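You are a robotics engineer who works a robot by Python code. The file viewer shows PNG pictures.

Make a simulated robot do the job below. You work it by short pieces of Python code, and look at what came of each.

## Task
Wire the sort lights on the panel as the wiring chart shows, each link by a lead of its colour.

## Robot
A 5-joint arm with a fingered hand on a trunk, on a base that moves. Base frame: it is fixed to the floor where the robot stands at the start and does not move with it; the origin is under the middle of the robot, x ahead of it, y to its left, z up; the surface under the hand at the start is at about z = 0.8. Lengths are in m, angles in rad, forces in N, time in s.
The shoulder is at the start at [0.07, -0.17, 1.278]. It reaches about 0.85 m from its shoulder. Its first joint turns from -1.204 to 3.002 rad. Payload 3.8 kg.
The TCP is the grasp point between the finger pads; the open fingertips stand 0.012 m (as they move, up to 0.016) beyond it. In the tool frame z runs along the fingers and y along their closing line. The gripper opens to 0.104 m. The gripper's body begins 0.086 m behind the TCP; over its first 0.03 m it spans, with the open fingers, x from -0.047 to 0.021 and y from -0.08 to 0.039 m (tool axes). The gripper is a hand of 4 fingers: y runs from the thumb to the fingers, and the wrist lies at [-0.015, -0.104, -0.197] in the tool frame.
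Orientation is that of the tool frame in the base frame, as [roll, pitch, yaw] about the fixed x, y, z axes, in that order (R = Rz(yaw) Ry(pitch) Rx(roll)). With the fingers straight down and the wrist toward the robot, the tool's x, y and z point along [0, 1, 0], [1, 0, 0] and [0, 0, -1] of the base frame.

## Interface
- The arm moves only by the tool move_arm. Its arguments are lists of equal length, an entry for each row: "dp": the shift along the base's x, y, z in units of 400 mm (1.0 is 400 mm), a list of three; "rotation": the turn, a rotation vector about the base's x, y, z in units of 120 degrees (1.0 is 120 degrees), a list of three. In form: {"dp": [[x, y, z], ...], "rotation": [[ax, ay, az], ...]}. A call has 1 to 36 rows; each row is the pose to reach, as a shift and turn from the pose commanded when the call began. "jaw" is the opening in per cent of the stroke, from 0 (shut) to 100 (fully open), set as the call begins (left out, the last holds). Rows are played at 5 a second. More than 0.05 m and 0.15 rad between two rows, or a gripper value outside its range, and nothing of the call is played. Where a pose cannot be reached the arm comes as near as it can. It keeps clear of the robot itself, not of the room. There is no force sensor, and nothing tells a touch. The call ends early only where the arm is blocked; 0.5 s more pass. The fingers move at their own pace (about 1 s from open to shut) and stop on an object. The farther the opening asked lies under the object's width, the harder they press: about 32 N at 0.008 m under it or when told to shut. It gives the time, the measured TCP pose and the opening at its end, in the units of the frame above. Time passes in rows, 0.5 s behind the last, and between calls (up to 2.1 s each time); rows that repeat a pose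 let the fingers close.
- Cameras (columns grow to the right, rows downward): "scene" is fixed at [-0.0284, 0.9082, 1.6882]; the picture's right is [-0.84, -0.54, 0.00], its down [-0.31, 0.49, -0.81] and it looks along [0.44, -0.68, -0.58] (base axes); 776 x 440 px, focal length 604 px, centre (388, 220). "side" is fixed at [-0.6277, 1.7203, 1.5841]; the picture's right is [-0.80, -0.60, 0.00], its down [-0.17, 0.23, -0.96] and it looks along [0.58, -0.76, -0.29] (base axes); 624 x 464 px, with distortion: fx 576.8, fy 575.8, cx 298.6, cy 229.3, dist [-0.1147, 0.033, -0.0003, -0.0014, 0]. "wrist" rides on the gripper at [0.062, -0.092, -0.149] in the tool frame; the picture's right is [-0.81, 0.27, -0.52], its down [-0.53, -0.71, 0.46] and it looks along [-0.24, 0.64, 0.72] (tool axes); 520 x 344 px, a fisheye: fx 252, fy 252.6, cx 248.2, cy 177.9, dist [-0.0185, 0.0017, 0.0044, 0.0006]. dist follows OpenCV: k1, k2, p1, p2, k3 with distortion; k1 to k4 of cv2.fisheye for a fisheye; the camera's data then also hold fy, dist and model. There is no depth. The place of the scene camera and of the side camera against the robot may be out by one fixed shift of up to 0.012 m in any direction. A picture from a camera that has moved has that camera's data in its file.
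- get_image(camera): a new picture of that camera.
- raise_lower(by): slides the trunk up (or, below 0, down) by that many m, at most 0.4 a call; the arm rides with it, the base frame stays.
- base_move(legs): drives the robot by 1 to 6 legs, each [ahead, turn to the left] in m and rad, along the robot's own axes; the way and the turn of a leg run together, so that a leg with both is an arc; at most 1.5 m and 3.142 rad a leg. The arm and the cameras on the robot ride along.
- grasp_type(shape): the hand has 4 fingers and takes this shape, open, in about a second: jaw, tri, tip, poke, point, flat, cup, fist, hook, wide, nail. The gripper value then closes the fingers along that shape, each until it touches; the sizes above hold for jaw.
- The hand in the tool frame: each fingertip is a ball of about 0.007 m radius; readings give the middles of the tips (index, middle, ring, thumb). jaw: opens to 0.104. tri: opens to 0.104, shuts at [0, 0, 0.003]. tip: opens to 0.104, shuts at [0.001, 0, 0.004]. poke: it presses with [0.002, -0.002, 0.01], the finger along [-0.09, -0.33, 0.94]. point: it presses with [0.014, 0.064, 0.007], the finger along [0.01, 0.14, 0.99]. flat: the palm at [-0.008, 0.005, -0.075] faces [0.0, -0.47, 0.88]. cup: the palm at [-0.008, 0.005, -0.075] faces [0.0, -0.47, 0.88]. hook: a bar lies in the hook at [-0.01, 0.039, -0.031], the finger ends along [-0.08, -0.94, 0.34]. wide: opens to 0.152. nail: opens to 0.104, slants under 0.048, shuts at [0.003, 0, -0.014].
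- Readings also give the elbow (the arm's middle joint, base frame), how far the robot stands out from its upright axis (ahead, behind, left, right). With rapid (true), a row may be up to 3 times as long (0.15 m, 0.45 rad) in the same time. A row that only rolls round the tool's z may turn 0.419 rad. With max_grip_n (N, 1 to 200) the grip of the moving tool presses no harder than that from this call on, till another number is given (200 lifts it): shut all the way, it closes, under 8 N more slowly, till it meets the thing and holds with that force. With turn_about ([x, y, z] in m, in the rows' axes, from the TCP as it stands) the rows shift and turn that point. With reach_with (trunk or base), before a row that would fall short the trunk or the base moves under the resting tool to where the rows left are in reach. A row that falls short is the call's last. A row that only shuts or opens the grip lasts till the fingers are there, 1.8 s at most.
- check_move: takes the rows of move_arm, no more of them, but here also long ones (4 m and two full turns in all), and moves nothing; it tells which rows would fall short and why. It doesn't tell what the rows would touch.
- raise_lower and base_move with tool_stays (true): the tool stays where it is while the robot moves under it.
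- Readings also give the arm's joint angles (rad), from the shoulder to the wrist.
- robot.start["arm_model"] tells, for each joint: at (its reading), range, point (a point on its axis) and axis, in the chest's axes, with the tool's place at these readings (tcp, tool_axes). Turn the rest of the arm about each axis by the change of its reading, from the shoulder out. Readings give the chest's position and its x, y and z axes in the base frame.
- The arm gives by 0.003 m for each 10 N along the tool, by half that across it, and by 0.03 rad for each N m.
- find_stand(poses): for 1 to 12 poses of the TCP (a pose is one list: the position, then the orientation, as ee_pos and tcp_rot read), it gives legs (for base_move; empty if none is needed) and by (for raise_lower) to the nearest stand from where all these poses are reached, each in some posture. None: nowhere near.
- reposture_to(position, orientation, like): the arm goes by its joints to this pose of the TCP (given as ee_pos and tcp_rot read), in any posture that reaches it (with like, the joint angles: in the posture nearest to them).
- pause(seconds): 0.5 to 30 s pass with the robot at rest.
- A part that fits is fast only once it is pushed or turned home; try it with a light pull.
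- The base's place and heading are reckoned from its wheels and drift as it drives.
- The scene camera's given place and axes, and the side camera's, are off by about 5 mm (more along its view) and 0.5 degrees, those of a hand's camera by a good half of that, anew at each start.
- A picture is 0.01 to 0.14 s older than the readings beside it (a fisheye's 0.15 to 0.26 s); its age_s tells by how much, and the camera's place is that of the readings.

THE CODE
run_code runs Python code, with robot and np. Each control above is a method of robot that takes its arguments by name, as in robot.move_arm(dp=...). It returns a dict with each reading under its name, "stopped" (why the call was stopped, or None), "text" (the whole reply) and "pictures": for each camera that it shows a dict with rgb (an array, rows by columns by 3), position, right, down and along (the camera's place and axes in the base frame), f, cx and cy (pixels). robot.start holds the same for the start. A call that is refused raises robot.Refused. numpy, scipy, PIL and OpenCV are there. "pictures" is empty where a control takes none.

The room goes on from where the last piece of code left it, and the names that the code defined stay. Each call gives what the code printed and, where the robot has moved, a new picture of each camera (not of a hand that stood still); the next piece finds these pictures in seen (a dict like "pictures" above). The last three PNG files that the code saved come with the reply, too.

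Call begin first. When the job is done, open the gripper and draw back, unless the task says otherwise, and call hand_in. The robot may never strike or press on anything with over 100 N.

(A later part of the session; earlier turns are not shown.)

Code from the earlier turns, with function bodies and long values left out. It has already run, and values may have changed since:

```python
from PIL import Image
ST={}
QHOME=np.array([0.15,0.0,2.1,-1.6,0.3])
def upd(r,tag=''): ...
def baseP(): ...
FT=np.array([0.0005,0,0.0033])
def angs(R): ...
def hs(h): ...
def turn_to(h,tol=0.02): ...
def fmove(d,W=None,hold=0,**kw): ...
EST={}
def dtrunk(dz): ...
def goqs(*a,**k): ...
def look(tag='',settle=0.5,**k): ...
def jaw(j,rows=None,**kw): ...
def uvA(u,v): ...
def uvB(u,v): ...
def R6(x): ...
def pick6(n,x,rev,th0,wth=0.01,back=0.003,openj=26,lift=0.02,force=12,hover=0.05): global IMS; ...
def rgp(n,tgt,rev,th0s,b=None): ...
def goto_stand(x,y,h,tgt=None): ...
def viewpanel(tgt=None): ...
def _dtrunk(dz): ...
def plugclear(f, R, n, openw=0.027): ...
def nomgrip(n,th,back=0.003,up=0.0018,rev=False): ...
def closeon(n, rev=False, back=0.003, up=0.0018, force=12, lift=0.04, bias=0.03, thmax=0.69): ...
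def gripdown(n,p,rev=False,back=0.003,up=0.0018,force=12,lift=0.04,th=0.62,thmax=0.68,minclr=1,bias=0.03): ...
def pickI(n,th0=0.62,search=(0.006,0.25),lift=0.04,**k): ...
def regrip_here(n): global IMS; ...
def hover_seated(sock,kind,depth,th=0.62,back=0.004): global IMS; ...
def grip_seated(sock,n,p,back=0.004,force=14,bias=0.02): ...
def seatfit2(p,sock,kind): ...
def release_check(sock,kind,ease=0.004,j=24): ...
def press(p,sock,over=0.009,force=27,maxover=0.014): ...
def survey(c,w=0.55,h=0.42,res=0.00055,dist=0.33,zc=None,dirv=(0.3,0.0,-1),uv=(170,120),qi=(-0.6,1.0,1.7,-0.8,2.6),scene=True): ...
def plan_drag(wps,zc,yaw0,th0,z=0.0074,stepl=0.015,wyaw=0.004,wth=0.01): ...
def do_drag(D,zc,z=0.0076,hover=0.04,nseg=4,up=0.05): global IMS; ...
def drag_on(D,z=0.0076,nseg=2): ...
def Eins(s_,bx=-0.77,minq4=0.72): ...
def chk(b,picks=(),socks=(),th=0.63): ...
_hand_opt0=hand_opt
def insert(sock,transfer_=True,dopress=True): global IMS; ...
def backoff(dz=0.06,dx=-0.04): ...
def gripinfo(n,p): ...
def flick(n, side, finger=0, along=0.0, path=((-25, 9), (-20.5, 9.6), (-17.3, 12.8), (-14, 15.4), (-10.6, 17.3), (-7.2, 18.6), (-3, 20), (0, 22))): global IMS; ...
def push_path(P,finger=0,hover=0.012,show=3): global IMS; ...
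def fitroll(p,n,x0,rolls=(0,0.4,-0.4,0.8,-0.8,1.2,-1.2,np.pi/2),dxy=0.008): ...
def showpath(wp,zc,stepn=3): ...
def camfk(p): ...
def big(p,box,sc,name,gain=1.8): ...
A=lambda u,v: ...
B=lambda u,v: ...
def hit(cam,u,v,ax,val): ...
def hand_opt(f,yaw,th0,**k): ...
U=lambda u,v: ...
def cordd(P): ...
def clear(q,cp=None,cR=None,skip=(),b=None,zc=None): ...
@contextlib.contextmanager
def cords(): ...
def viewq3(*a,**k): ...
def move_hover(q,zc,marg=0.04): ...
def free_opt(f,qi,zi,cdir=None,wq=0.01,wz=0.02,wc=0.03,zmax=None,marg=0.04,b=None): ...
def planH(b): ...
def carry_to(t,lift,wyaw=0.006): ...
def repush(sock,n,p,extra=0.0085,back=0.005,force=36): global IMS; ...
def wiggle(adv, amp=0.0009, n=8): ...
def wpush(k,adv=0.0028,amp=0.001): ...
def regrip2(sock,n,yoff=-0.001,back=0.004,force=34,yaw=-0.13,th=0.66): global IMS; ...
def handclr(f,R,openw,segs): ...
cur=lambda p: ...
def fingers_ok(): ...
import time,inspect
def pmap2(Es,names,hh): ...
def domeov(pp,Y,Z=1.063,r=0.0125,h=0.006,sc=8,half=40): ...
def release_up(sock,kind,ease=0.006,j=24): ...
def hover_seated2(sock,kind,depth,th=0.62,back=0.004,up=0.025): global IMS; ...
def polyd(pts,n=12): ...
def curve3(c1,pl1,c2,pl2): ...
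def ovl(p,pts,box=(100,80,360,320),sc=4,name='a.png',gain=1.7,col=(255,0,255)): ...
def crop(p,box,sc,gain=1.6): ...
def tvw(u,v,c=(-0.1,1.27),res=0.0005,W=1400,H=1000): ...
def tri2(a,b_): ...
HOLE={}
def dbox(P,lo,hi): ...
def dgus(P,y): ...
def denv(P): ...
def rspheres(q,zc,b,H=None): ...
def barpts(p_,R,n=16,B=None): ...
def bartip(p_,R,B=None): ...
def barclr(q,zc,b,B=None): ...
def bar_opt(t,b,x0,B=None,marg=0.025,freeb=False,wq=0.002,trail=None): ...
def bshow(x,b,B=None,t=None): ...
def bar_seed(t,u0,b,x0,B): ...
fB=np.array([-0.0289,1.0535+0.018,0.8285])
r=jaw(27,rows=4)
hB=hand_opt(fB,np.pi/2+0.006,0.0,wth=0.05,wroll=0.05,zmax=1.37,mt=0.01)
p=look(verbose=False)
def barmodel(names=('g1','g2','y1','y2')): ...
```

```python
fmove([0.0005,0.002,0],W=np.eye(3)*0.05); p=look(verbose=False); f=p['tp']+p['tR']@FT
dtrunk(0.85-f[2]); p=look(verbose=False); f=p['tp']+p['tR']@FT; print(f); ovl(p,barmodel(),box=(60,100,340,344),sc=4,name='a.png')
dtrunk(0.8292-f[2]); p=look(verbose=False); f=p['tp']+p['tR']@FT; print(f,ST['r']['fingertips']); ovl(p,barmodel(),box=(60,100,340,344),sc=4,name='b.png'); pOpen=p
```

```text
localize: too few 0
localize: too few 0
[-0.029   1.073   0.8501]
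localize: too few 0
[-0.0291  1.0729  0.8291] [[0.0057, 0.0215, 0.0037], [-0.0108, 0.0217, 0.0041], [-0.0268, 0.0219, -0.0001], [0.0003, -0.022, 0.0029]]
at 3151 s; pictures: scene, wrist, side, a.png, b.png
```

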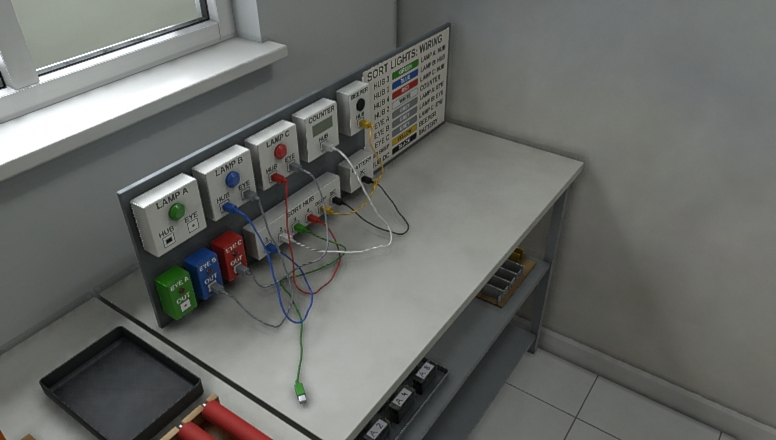

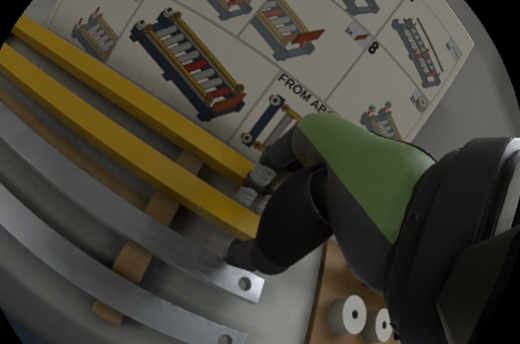

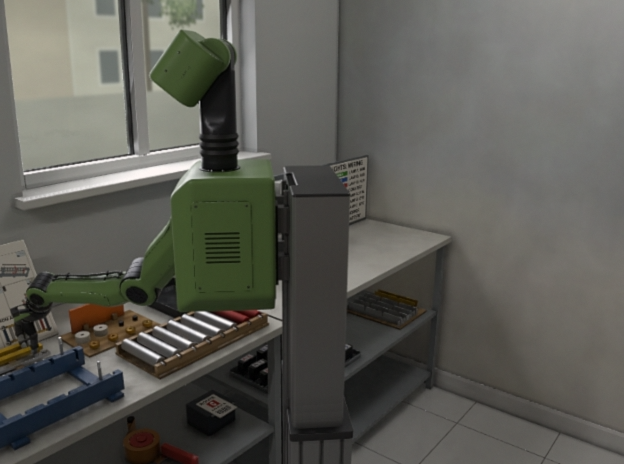

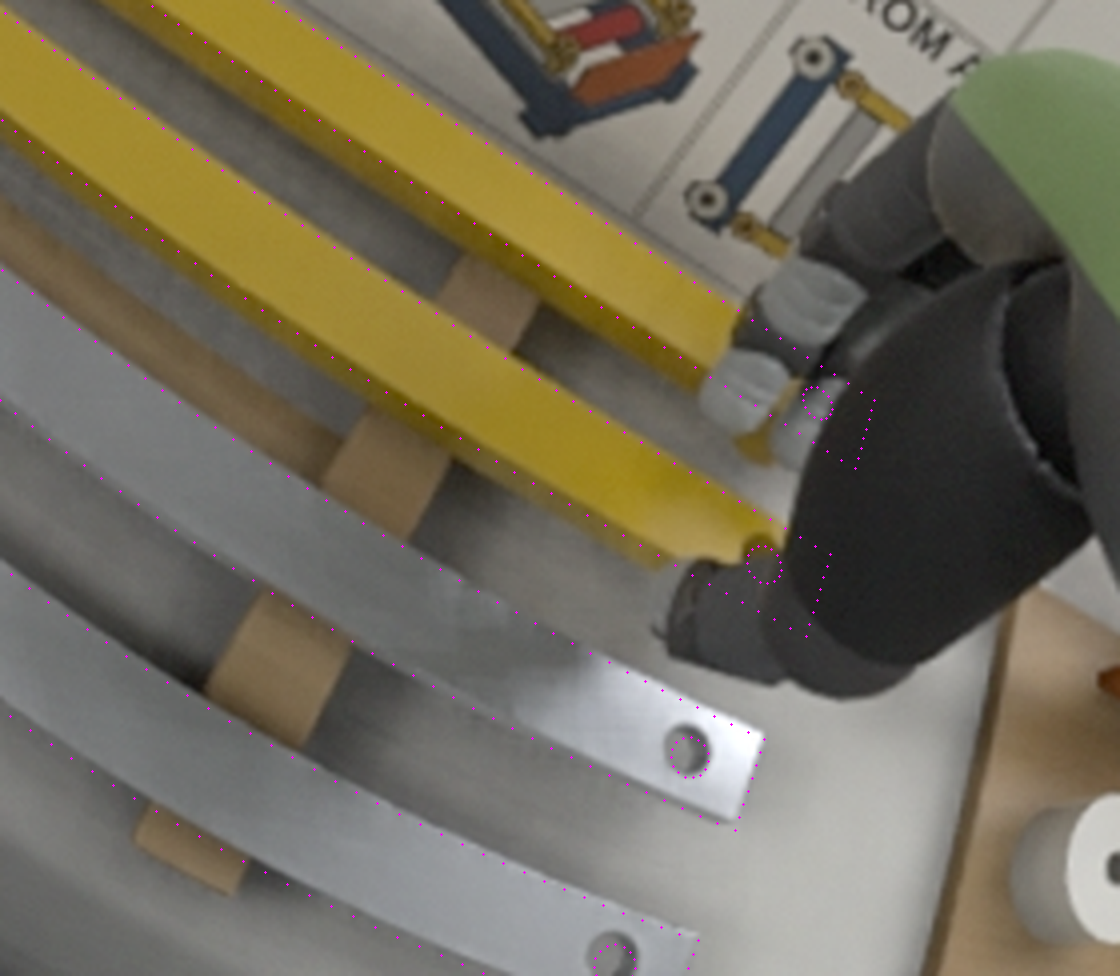

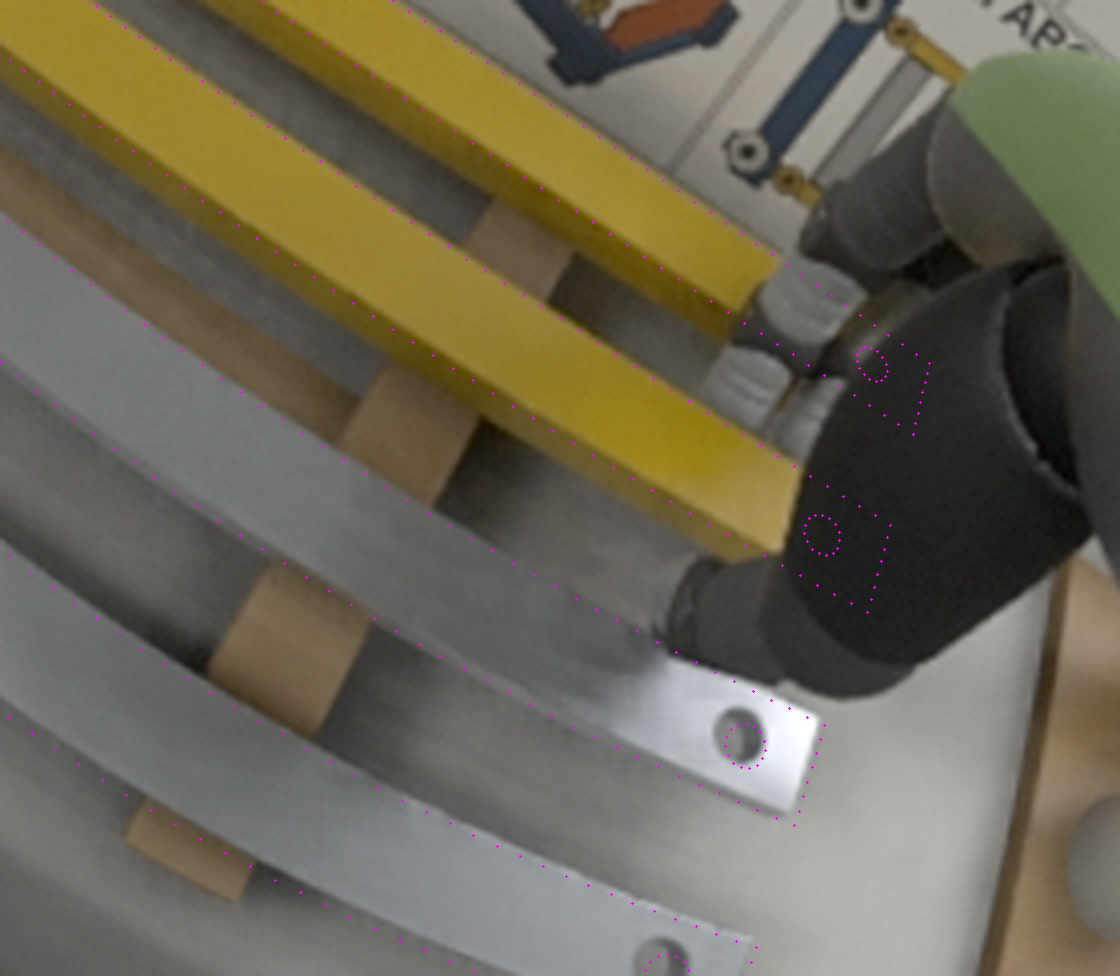

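```python
dtrunk(0.0008); r=jaw(0,rows=4,max_grip_n=10); r=jaw(0,rows=4,max_grip_n=40); print(r['grip_width'],r['fingertips']); pG=look(verbose=False); ZG=ST['cp'][2]; QG=ST['q'].copy(); BG=baseP().copy()
ovl(pG,barmodel(),box=(0,30,340,344),sc=3,name='a.png')
dtrunk(0.01); p=look(verbose=False); print(ST['r']['grip_width'],ST['r']['fingertips']); ovl(p,barmodel(),box=(0,30,340,344),sc=3,name='b.png')
```

```text
0.0169 [[0.0047, 0.0196, 0.0019], [-0.0118, 0.0193, 0.0037], [-0.0271, 0.0186, -0.0003], [-0.0008, -0.0102, 0.0026]]
localize: too few 0
localize: too few 0
0.0 [[0.0072, 0.0072, 0.0047], [-0.0111, 0.0038, 0.0042], [-0.0282, 0.0041, 0.0003], [0.0002, -0.0042, 0.0029]]
at 3156 s; pictures: scene, wrist, side, a.png, b.png
```

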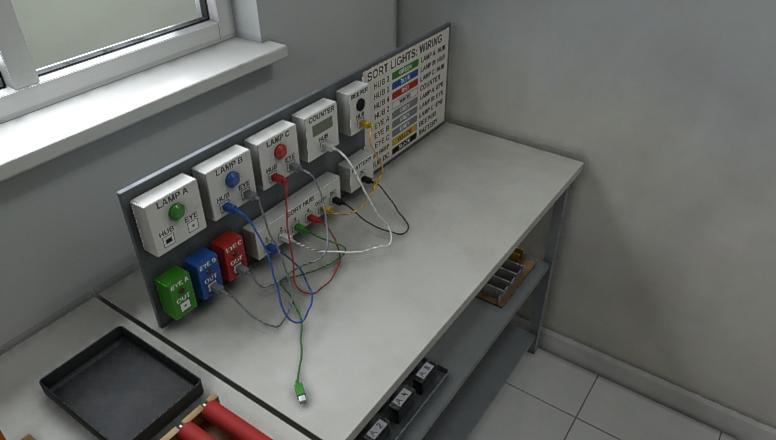

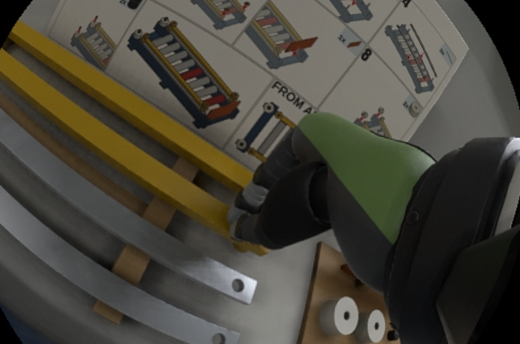

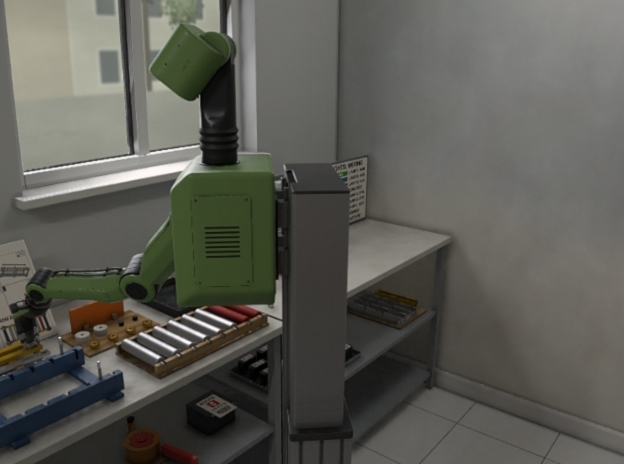

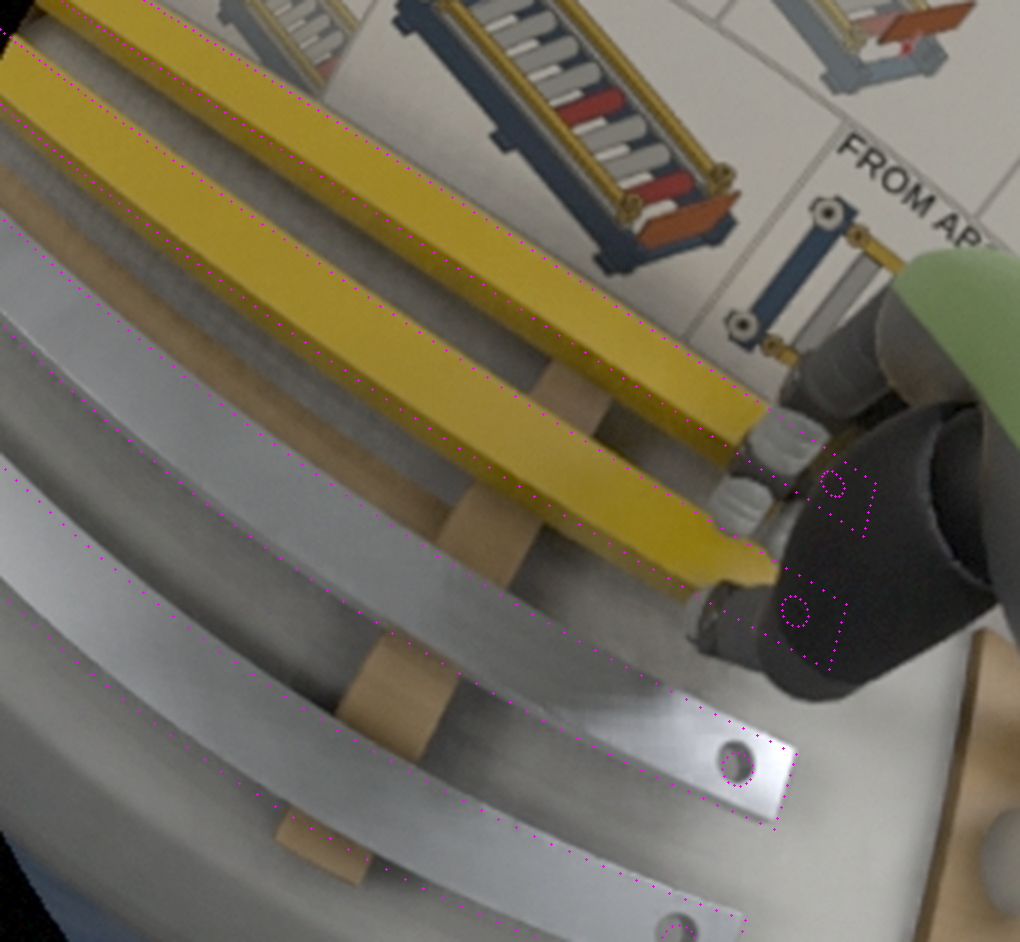

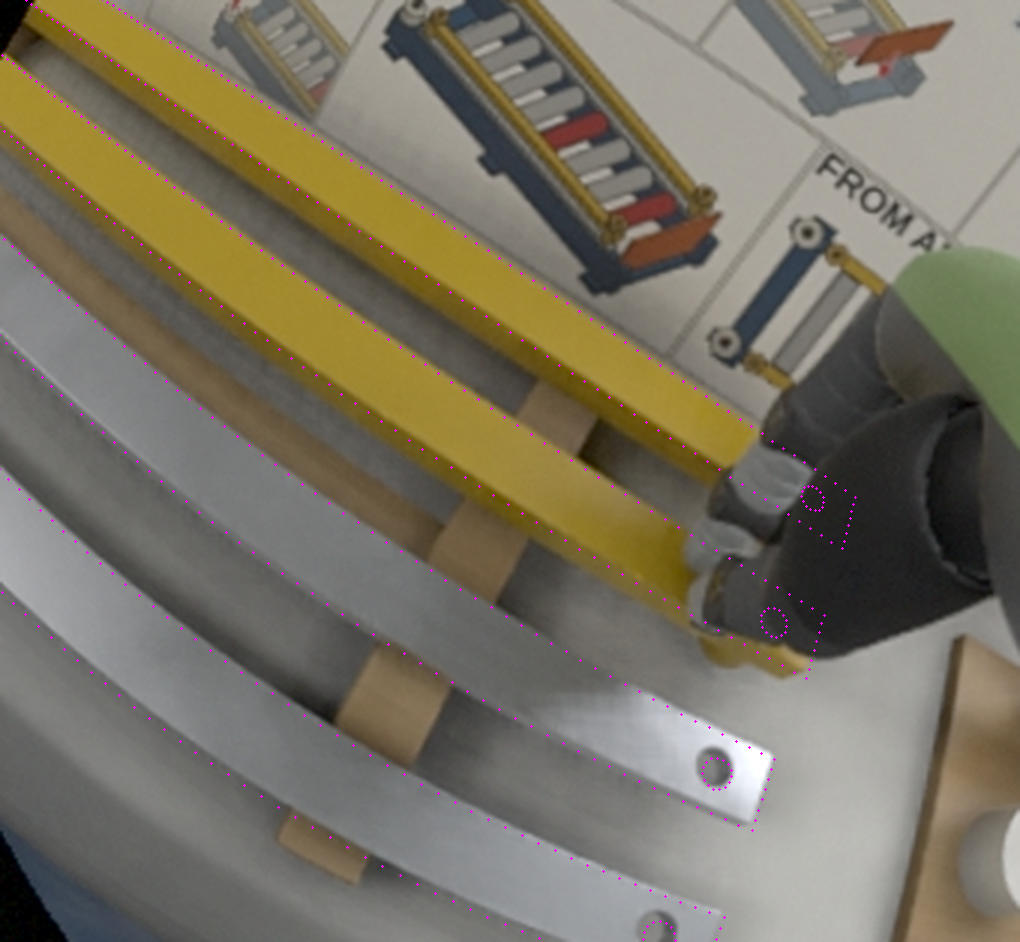

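```python
dtrunk(0.008); jaw(27,rows=4); p=look(verbose=False); f=p['tp']+p['tR']@FT; i0=ovl(p,barmodel(),box=(130,130,310,310),sc=4,name=None)
dtrunk(0.826-f[2]); p=look(verbose=False); f=p['tp']+p['tR']@FT; print(f,ST['r']['fingertips'])
r=jaw(0,rows=6,max_grip_n=10); print(r['grip_width'],r['fingertips']); p=look(verbose=False); i1=ovl(p,barmodel(),box=(130,130,310,310),sc=4,name=None)
r=jaw(0,rows=3,max_grip_n=20); print(r['grip_width'],r['fingertips']); pG=look(verbose=False); ZG=ST['cp'][2]; i2=ovl(pG,barmodel(),box=(130,130,310,310),sc=4,name=None)
dtrunk(0.003); p=look(verbose=False); print(ST['r']['grip_width'],ST['r']['fingertips']); i3=ovl(p,barmodel(),box=(130,130,310,310),sc=4,name=None)
Image.fromarray(np.vstack([np.hstack([i0,i1]),np.hstack([i2,i3])])).save('a.png')
```

```text
localize: too few 0
localize: too few 0
[-0.029   1.0729  0.8262] [[0.0066, 0.021, 0.0041], [-0.0107, 0.0208, 0.0043], [-0.0274, 0.0205, 0.0003], [-0.0004, -0.0218, 0.0029]]
0.0178 [[0.0061, 0.0194, 0.0037], [-0.0111, 0.0201, 0.0039], [-0.0279, 0.0199, -0.0004], [-0.0004, -0.0115, 0.0025]]
localize: too few 0
0.0174 [[0.0061, 0.0194, 0.0037], [-0.0104, 0.0194, 0.0024], [-0.0276, 0.019, -0.0002], [-0.0004, -0.0115, 0.0025]]
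localize: too few 0
localize: too few 0
0.0172 [[0.0061, 0.0194, 0.0037], [-0.0104, 0.0194, 0.0024], [-0.0276, 0.019, -0.0002], [-0.0001, -0.0107, 0.0028]]
at 3166 s; pictures: scene, wrist, side, a.png
```

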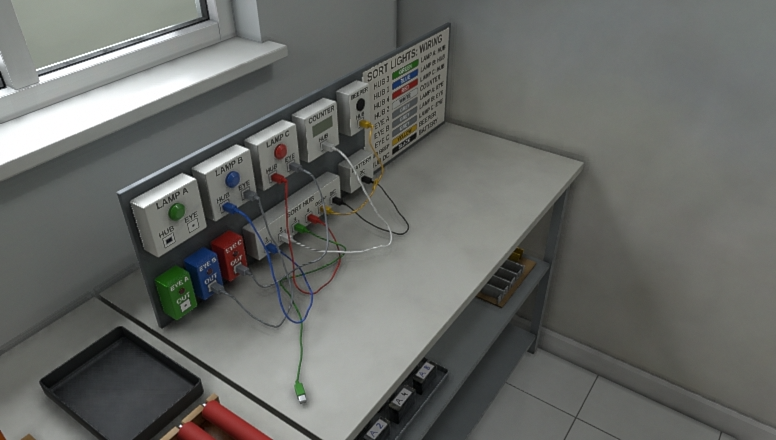

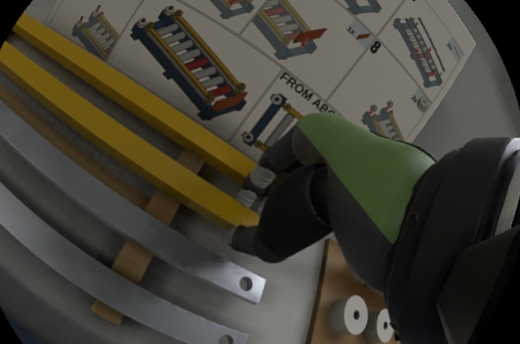

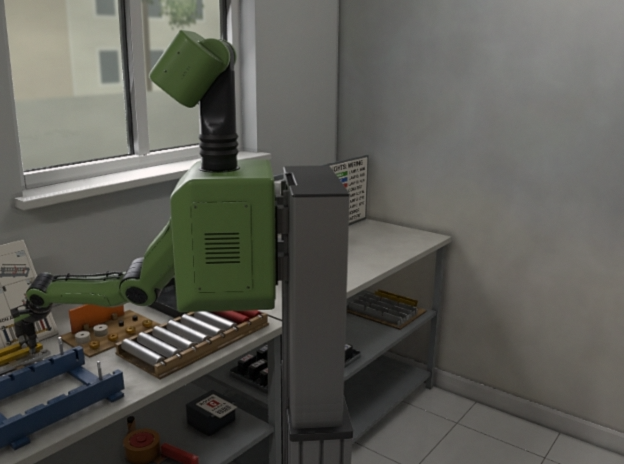

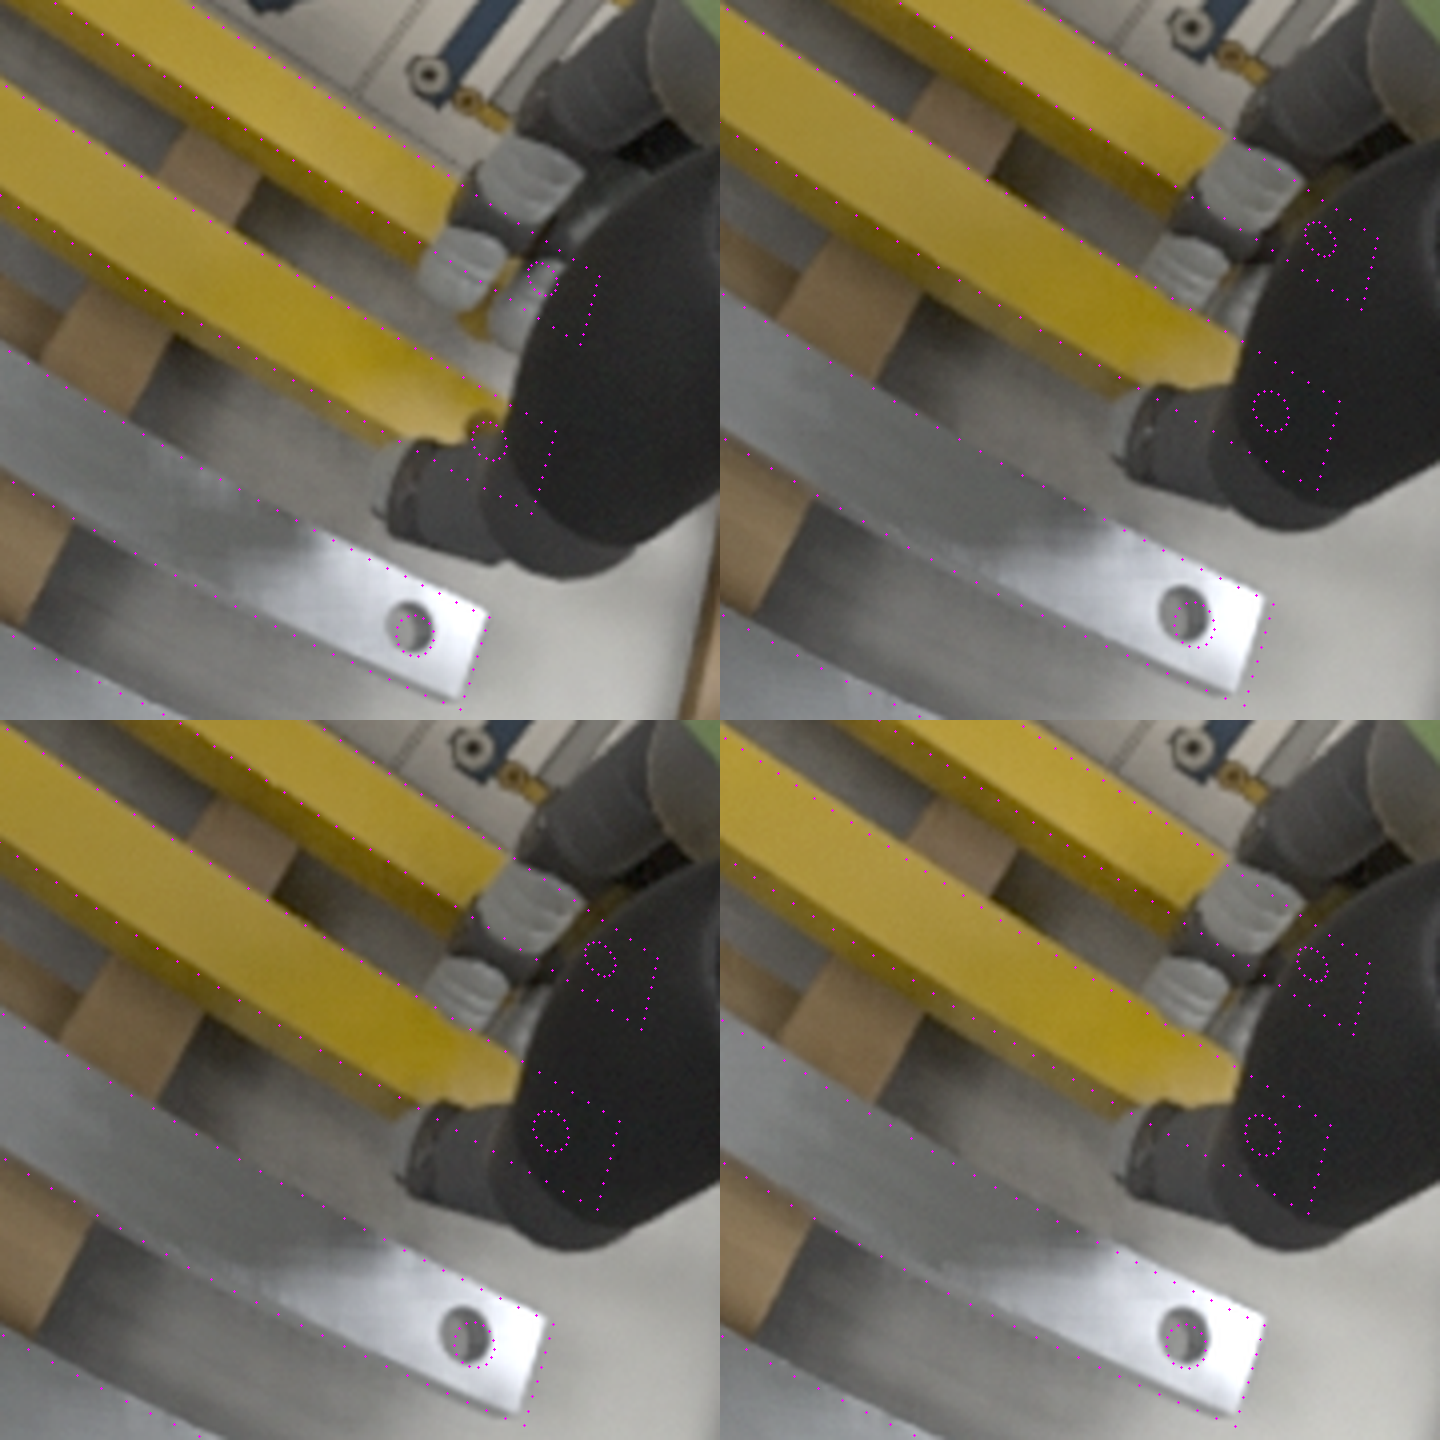

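```python
ims=[crop(pG,(0,30,300,330),2,1.9)]
for i in range(2):
    dtrunk(0.003); p=look(verbose=False); print(ST['r']['grip_width'],ST['r']['fingertips']); ims.append(crop(p,(0,30,300,330),2,1.9))
    if ST['r']['grip_width']<0.012: break
Image.fromarray(np.hstack(ims)).save('a.png')
def blend(pa,pb,box,sc,name):
    a=crop(pa,box,sc,1.9).astype(float); b_=crop(pb,box,sc,1.9).astype(float); ga=a@[0.5,0.5,-0.0];gb=b_@[0.5,0.5,0]; Image.fromarray(np.clip(np.dstack([ga,gb,gb]),0,255).astype(np.uint8)).save(name)
blend(pG,p,(0,30,300,330),4,'b.png')
```

```text
localize: too few 0
0.0169 [[0.0061, 0.0194, 0.0037], [-0.0111, 0.0187, 0.0037], [-0.0276, 0.019, -0.0002], [-0.0001, -0.0107, 0.0028]]
localize: too few 0
0.0164 [[0.0055, 0.0175, 0.0046], [-0.0111, 0.0187, 0.0037], [-0.0269, 0.0184, -0.0002], [-0.0001, -0.0107, 0.0028]]
at 3168 s; pictures: scene, wrist, side, a.png, b.png
```

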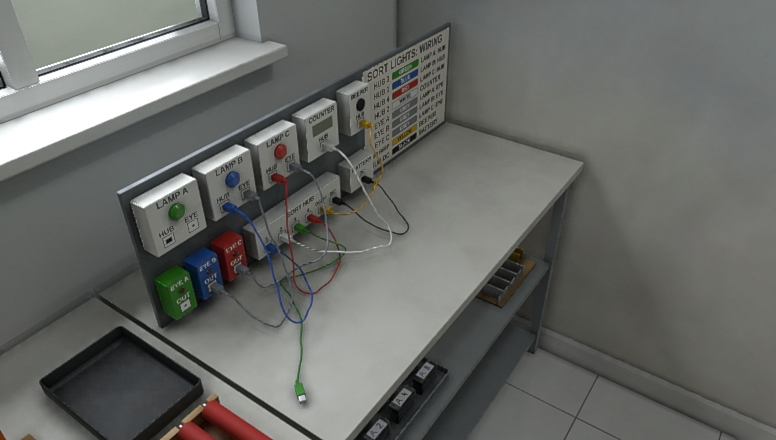

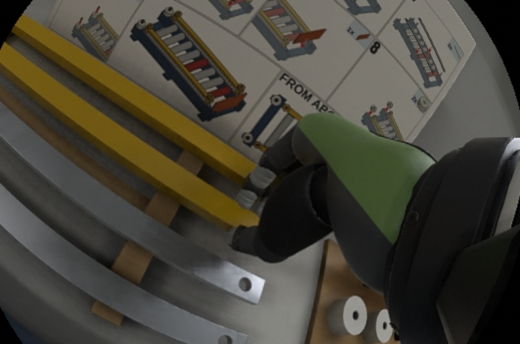

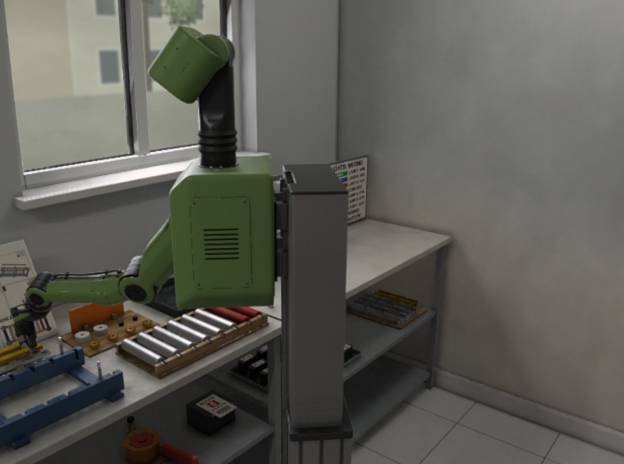

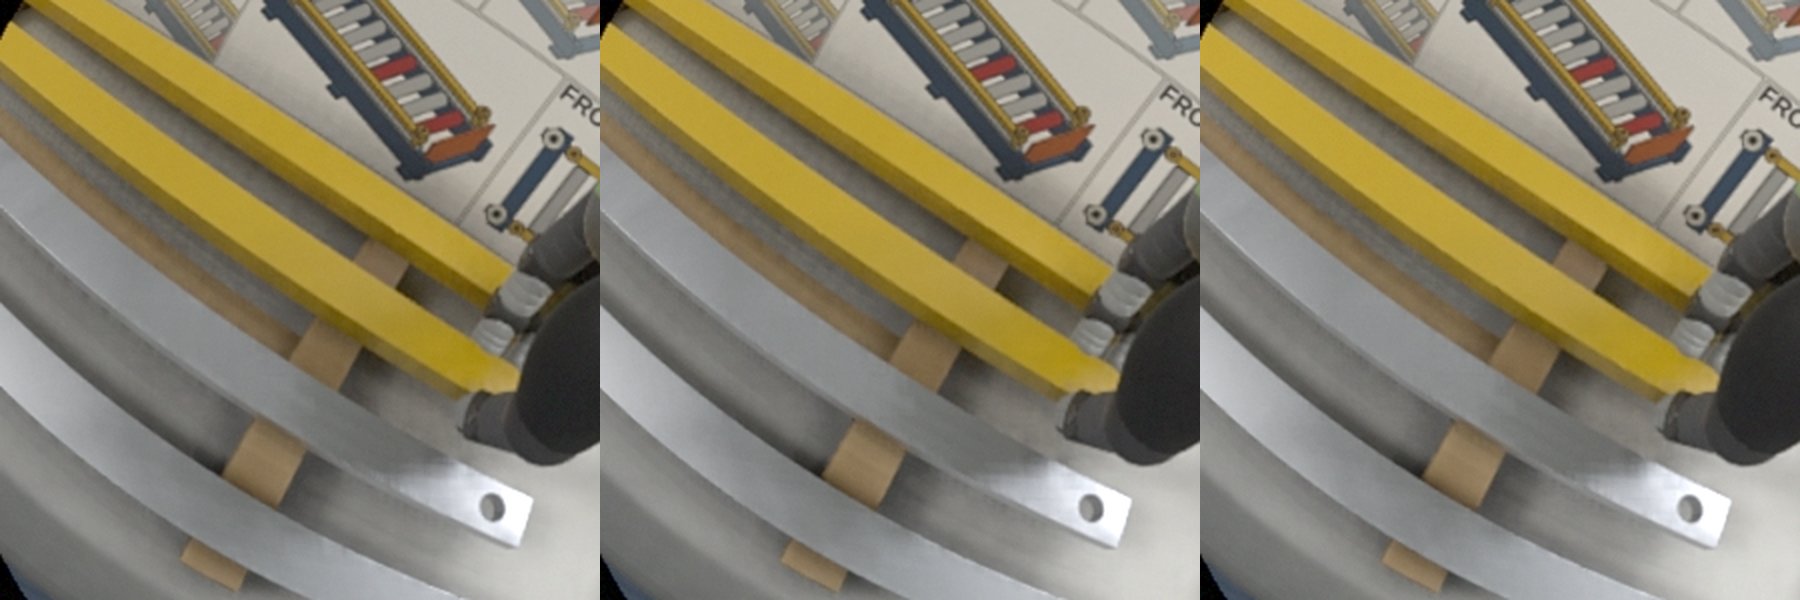

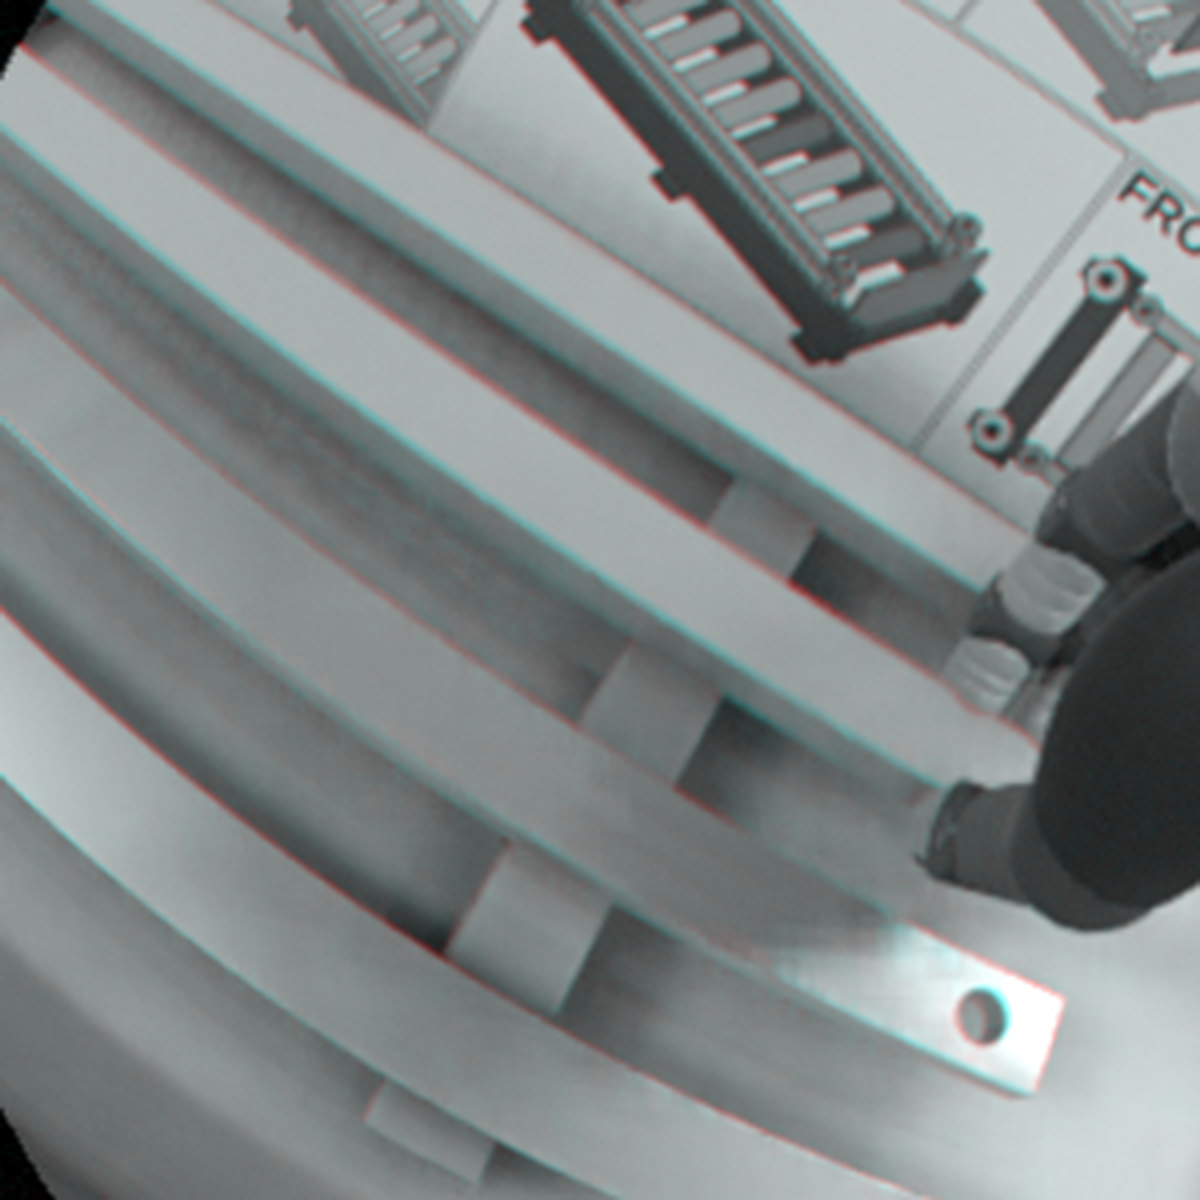

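```python
dtrunk(ZG-ST['cp'][2]); jaw(27,rows=4); dtrunk(0.08); p=look(verbose=False); ovl(p,barmodel(),box=(0,0,400,344),sc=3,name='a.png'); print(ST['r']['grip_width'])
```

```text
localize: too few 0
0.0276
at 3173 s; pictures: scene, wrist, side, a.png
```

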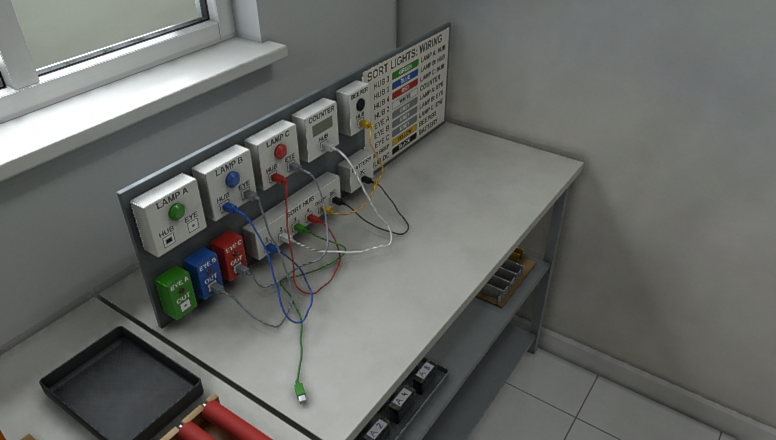

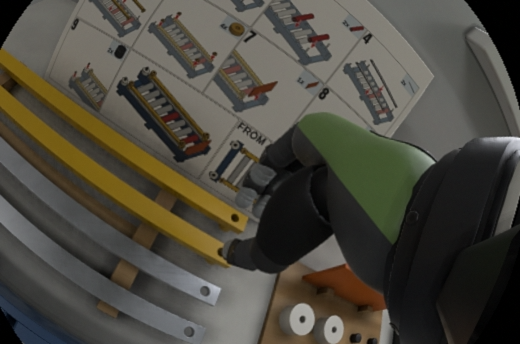

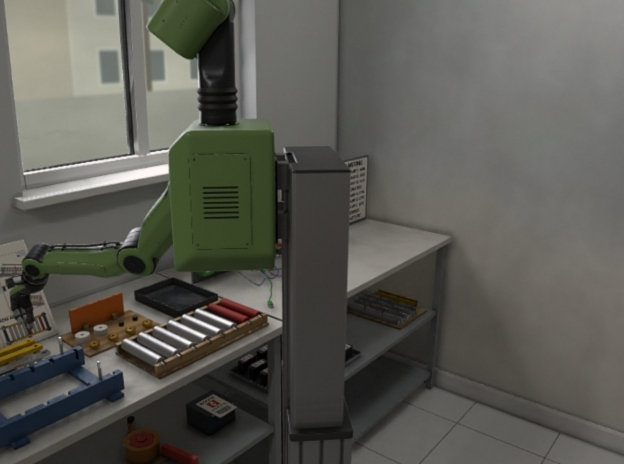

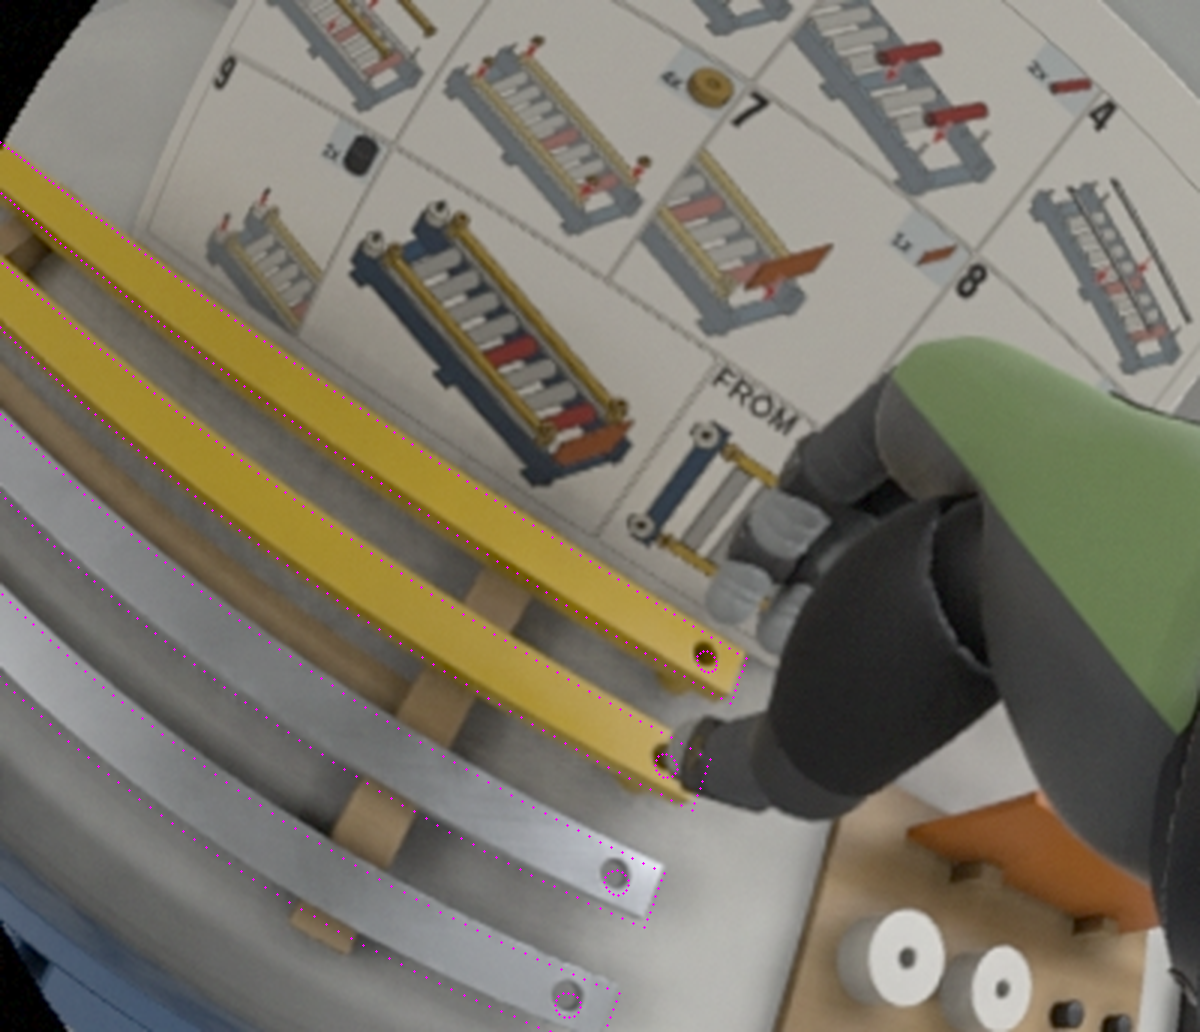

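```python
fmove([-0.021,0,0],W=np.eye(3)*0.05); fmove([-0.019,0,0],W=np.eye(3)*0.05); p=look(verbose=False); f=p['tp']+p['tR']@FT; print(f,angs(p['tR']))
dtrunk(0.845-f[2]); p=look(verbose=False); f=p['tp']+p['tR']@FT; print(f); i0=ovl(p,barmodel(),box=(130,130,310,310),sc=4,name='a.png')
```

```text
localize: too few 0
[-0.0682  1.0729  0.9058] (np.float64(1.5812719514910187), np.float64(0.007106620844369778), np.float64(0.0043818482315081805))
localize: too few 0
[-0.0682  1.0728  0.8453]
at 3177 s; pictures: scene, wrist, side, a.png
```

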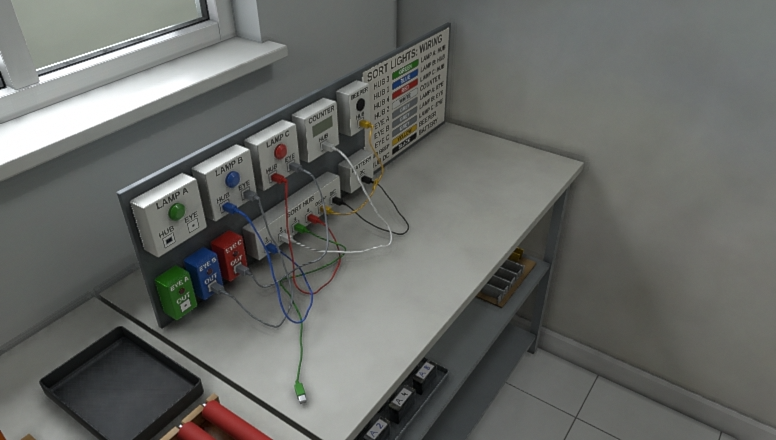

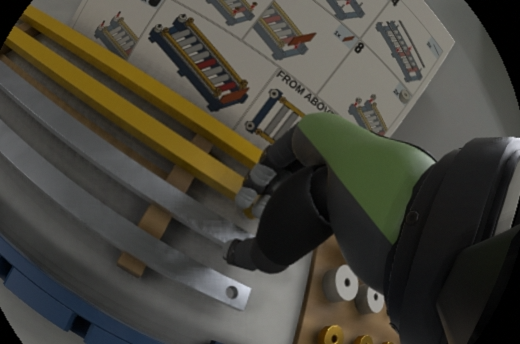

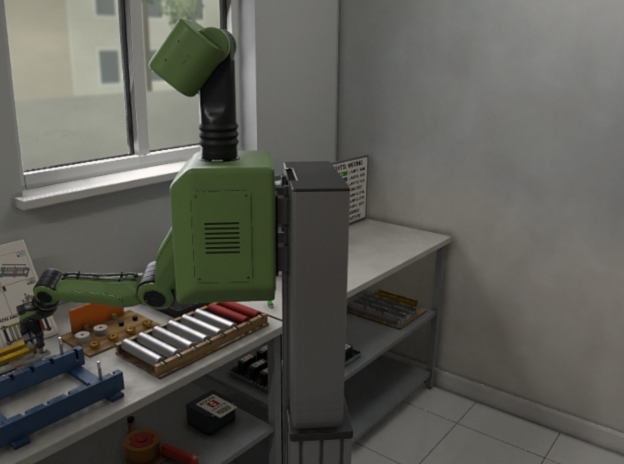

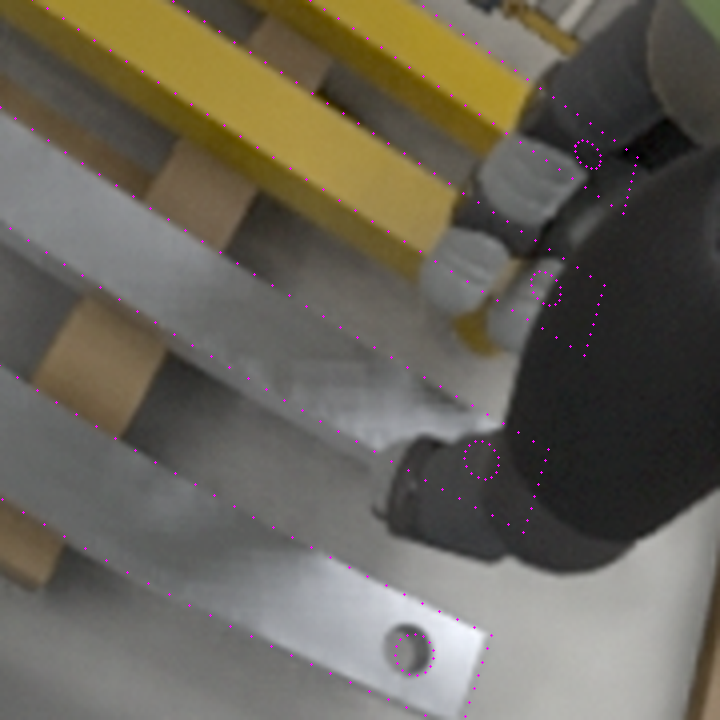

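```python
fmove([-0.002,0,0],W=np.eye(3)*0.05); dtrunk(0.8250-f[2]); r=jaw(0,rows=8,max_grip_n=6); print(r['grip_width'],r['fingertips']); pG=look(verbose=False); ZG=ST['cp'][2]
dtrunk(0.004); p=look(verbose=False); print(ST['r']['grip_width'],ST['r']['fingertips']); blend(pG,p,(0,30,300,330),4,'b.png')
dtrunk(-0.004); jaw(27,rows=4); dtrunk(0.03)
```

```text
0.0175 [[0.0057, 0.0175, 0.0036], [-0.0118, 0.0174, 0.0037], [-0.028, 0.0143, 0.0007], [-0.0007, -0.0132, 0.0024]]
localize: too few 0
localize: too few 0
0.0154 [[0.006, 0.0134, 0.0022], [-0.0109, 0.014, 0.004], [-0.0285, 0.0133, 0.0001], [0.0009, -0.0077, 0.0011]]
at 3186 s; pictures: scene, wrist, side, b.png
```

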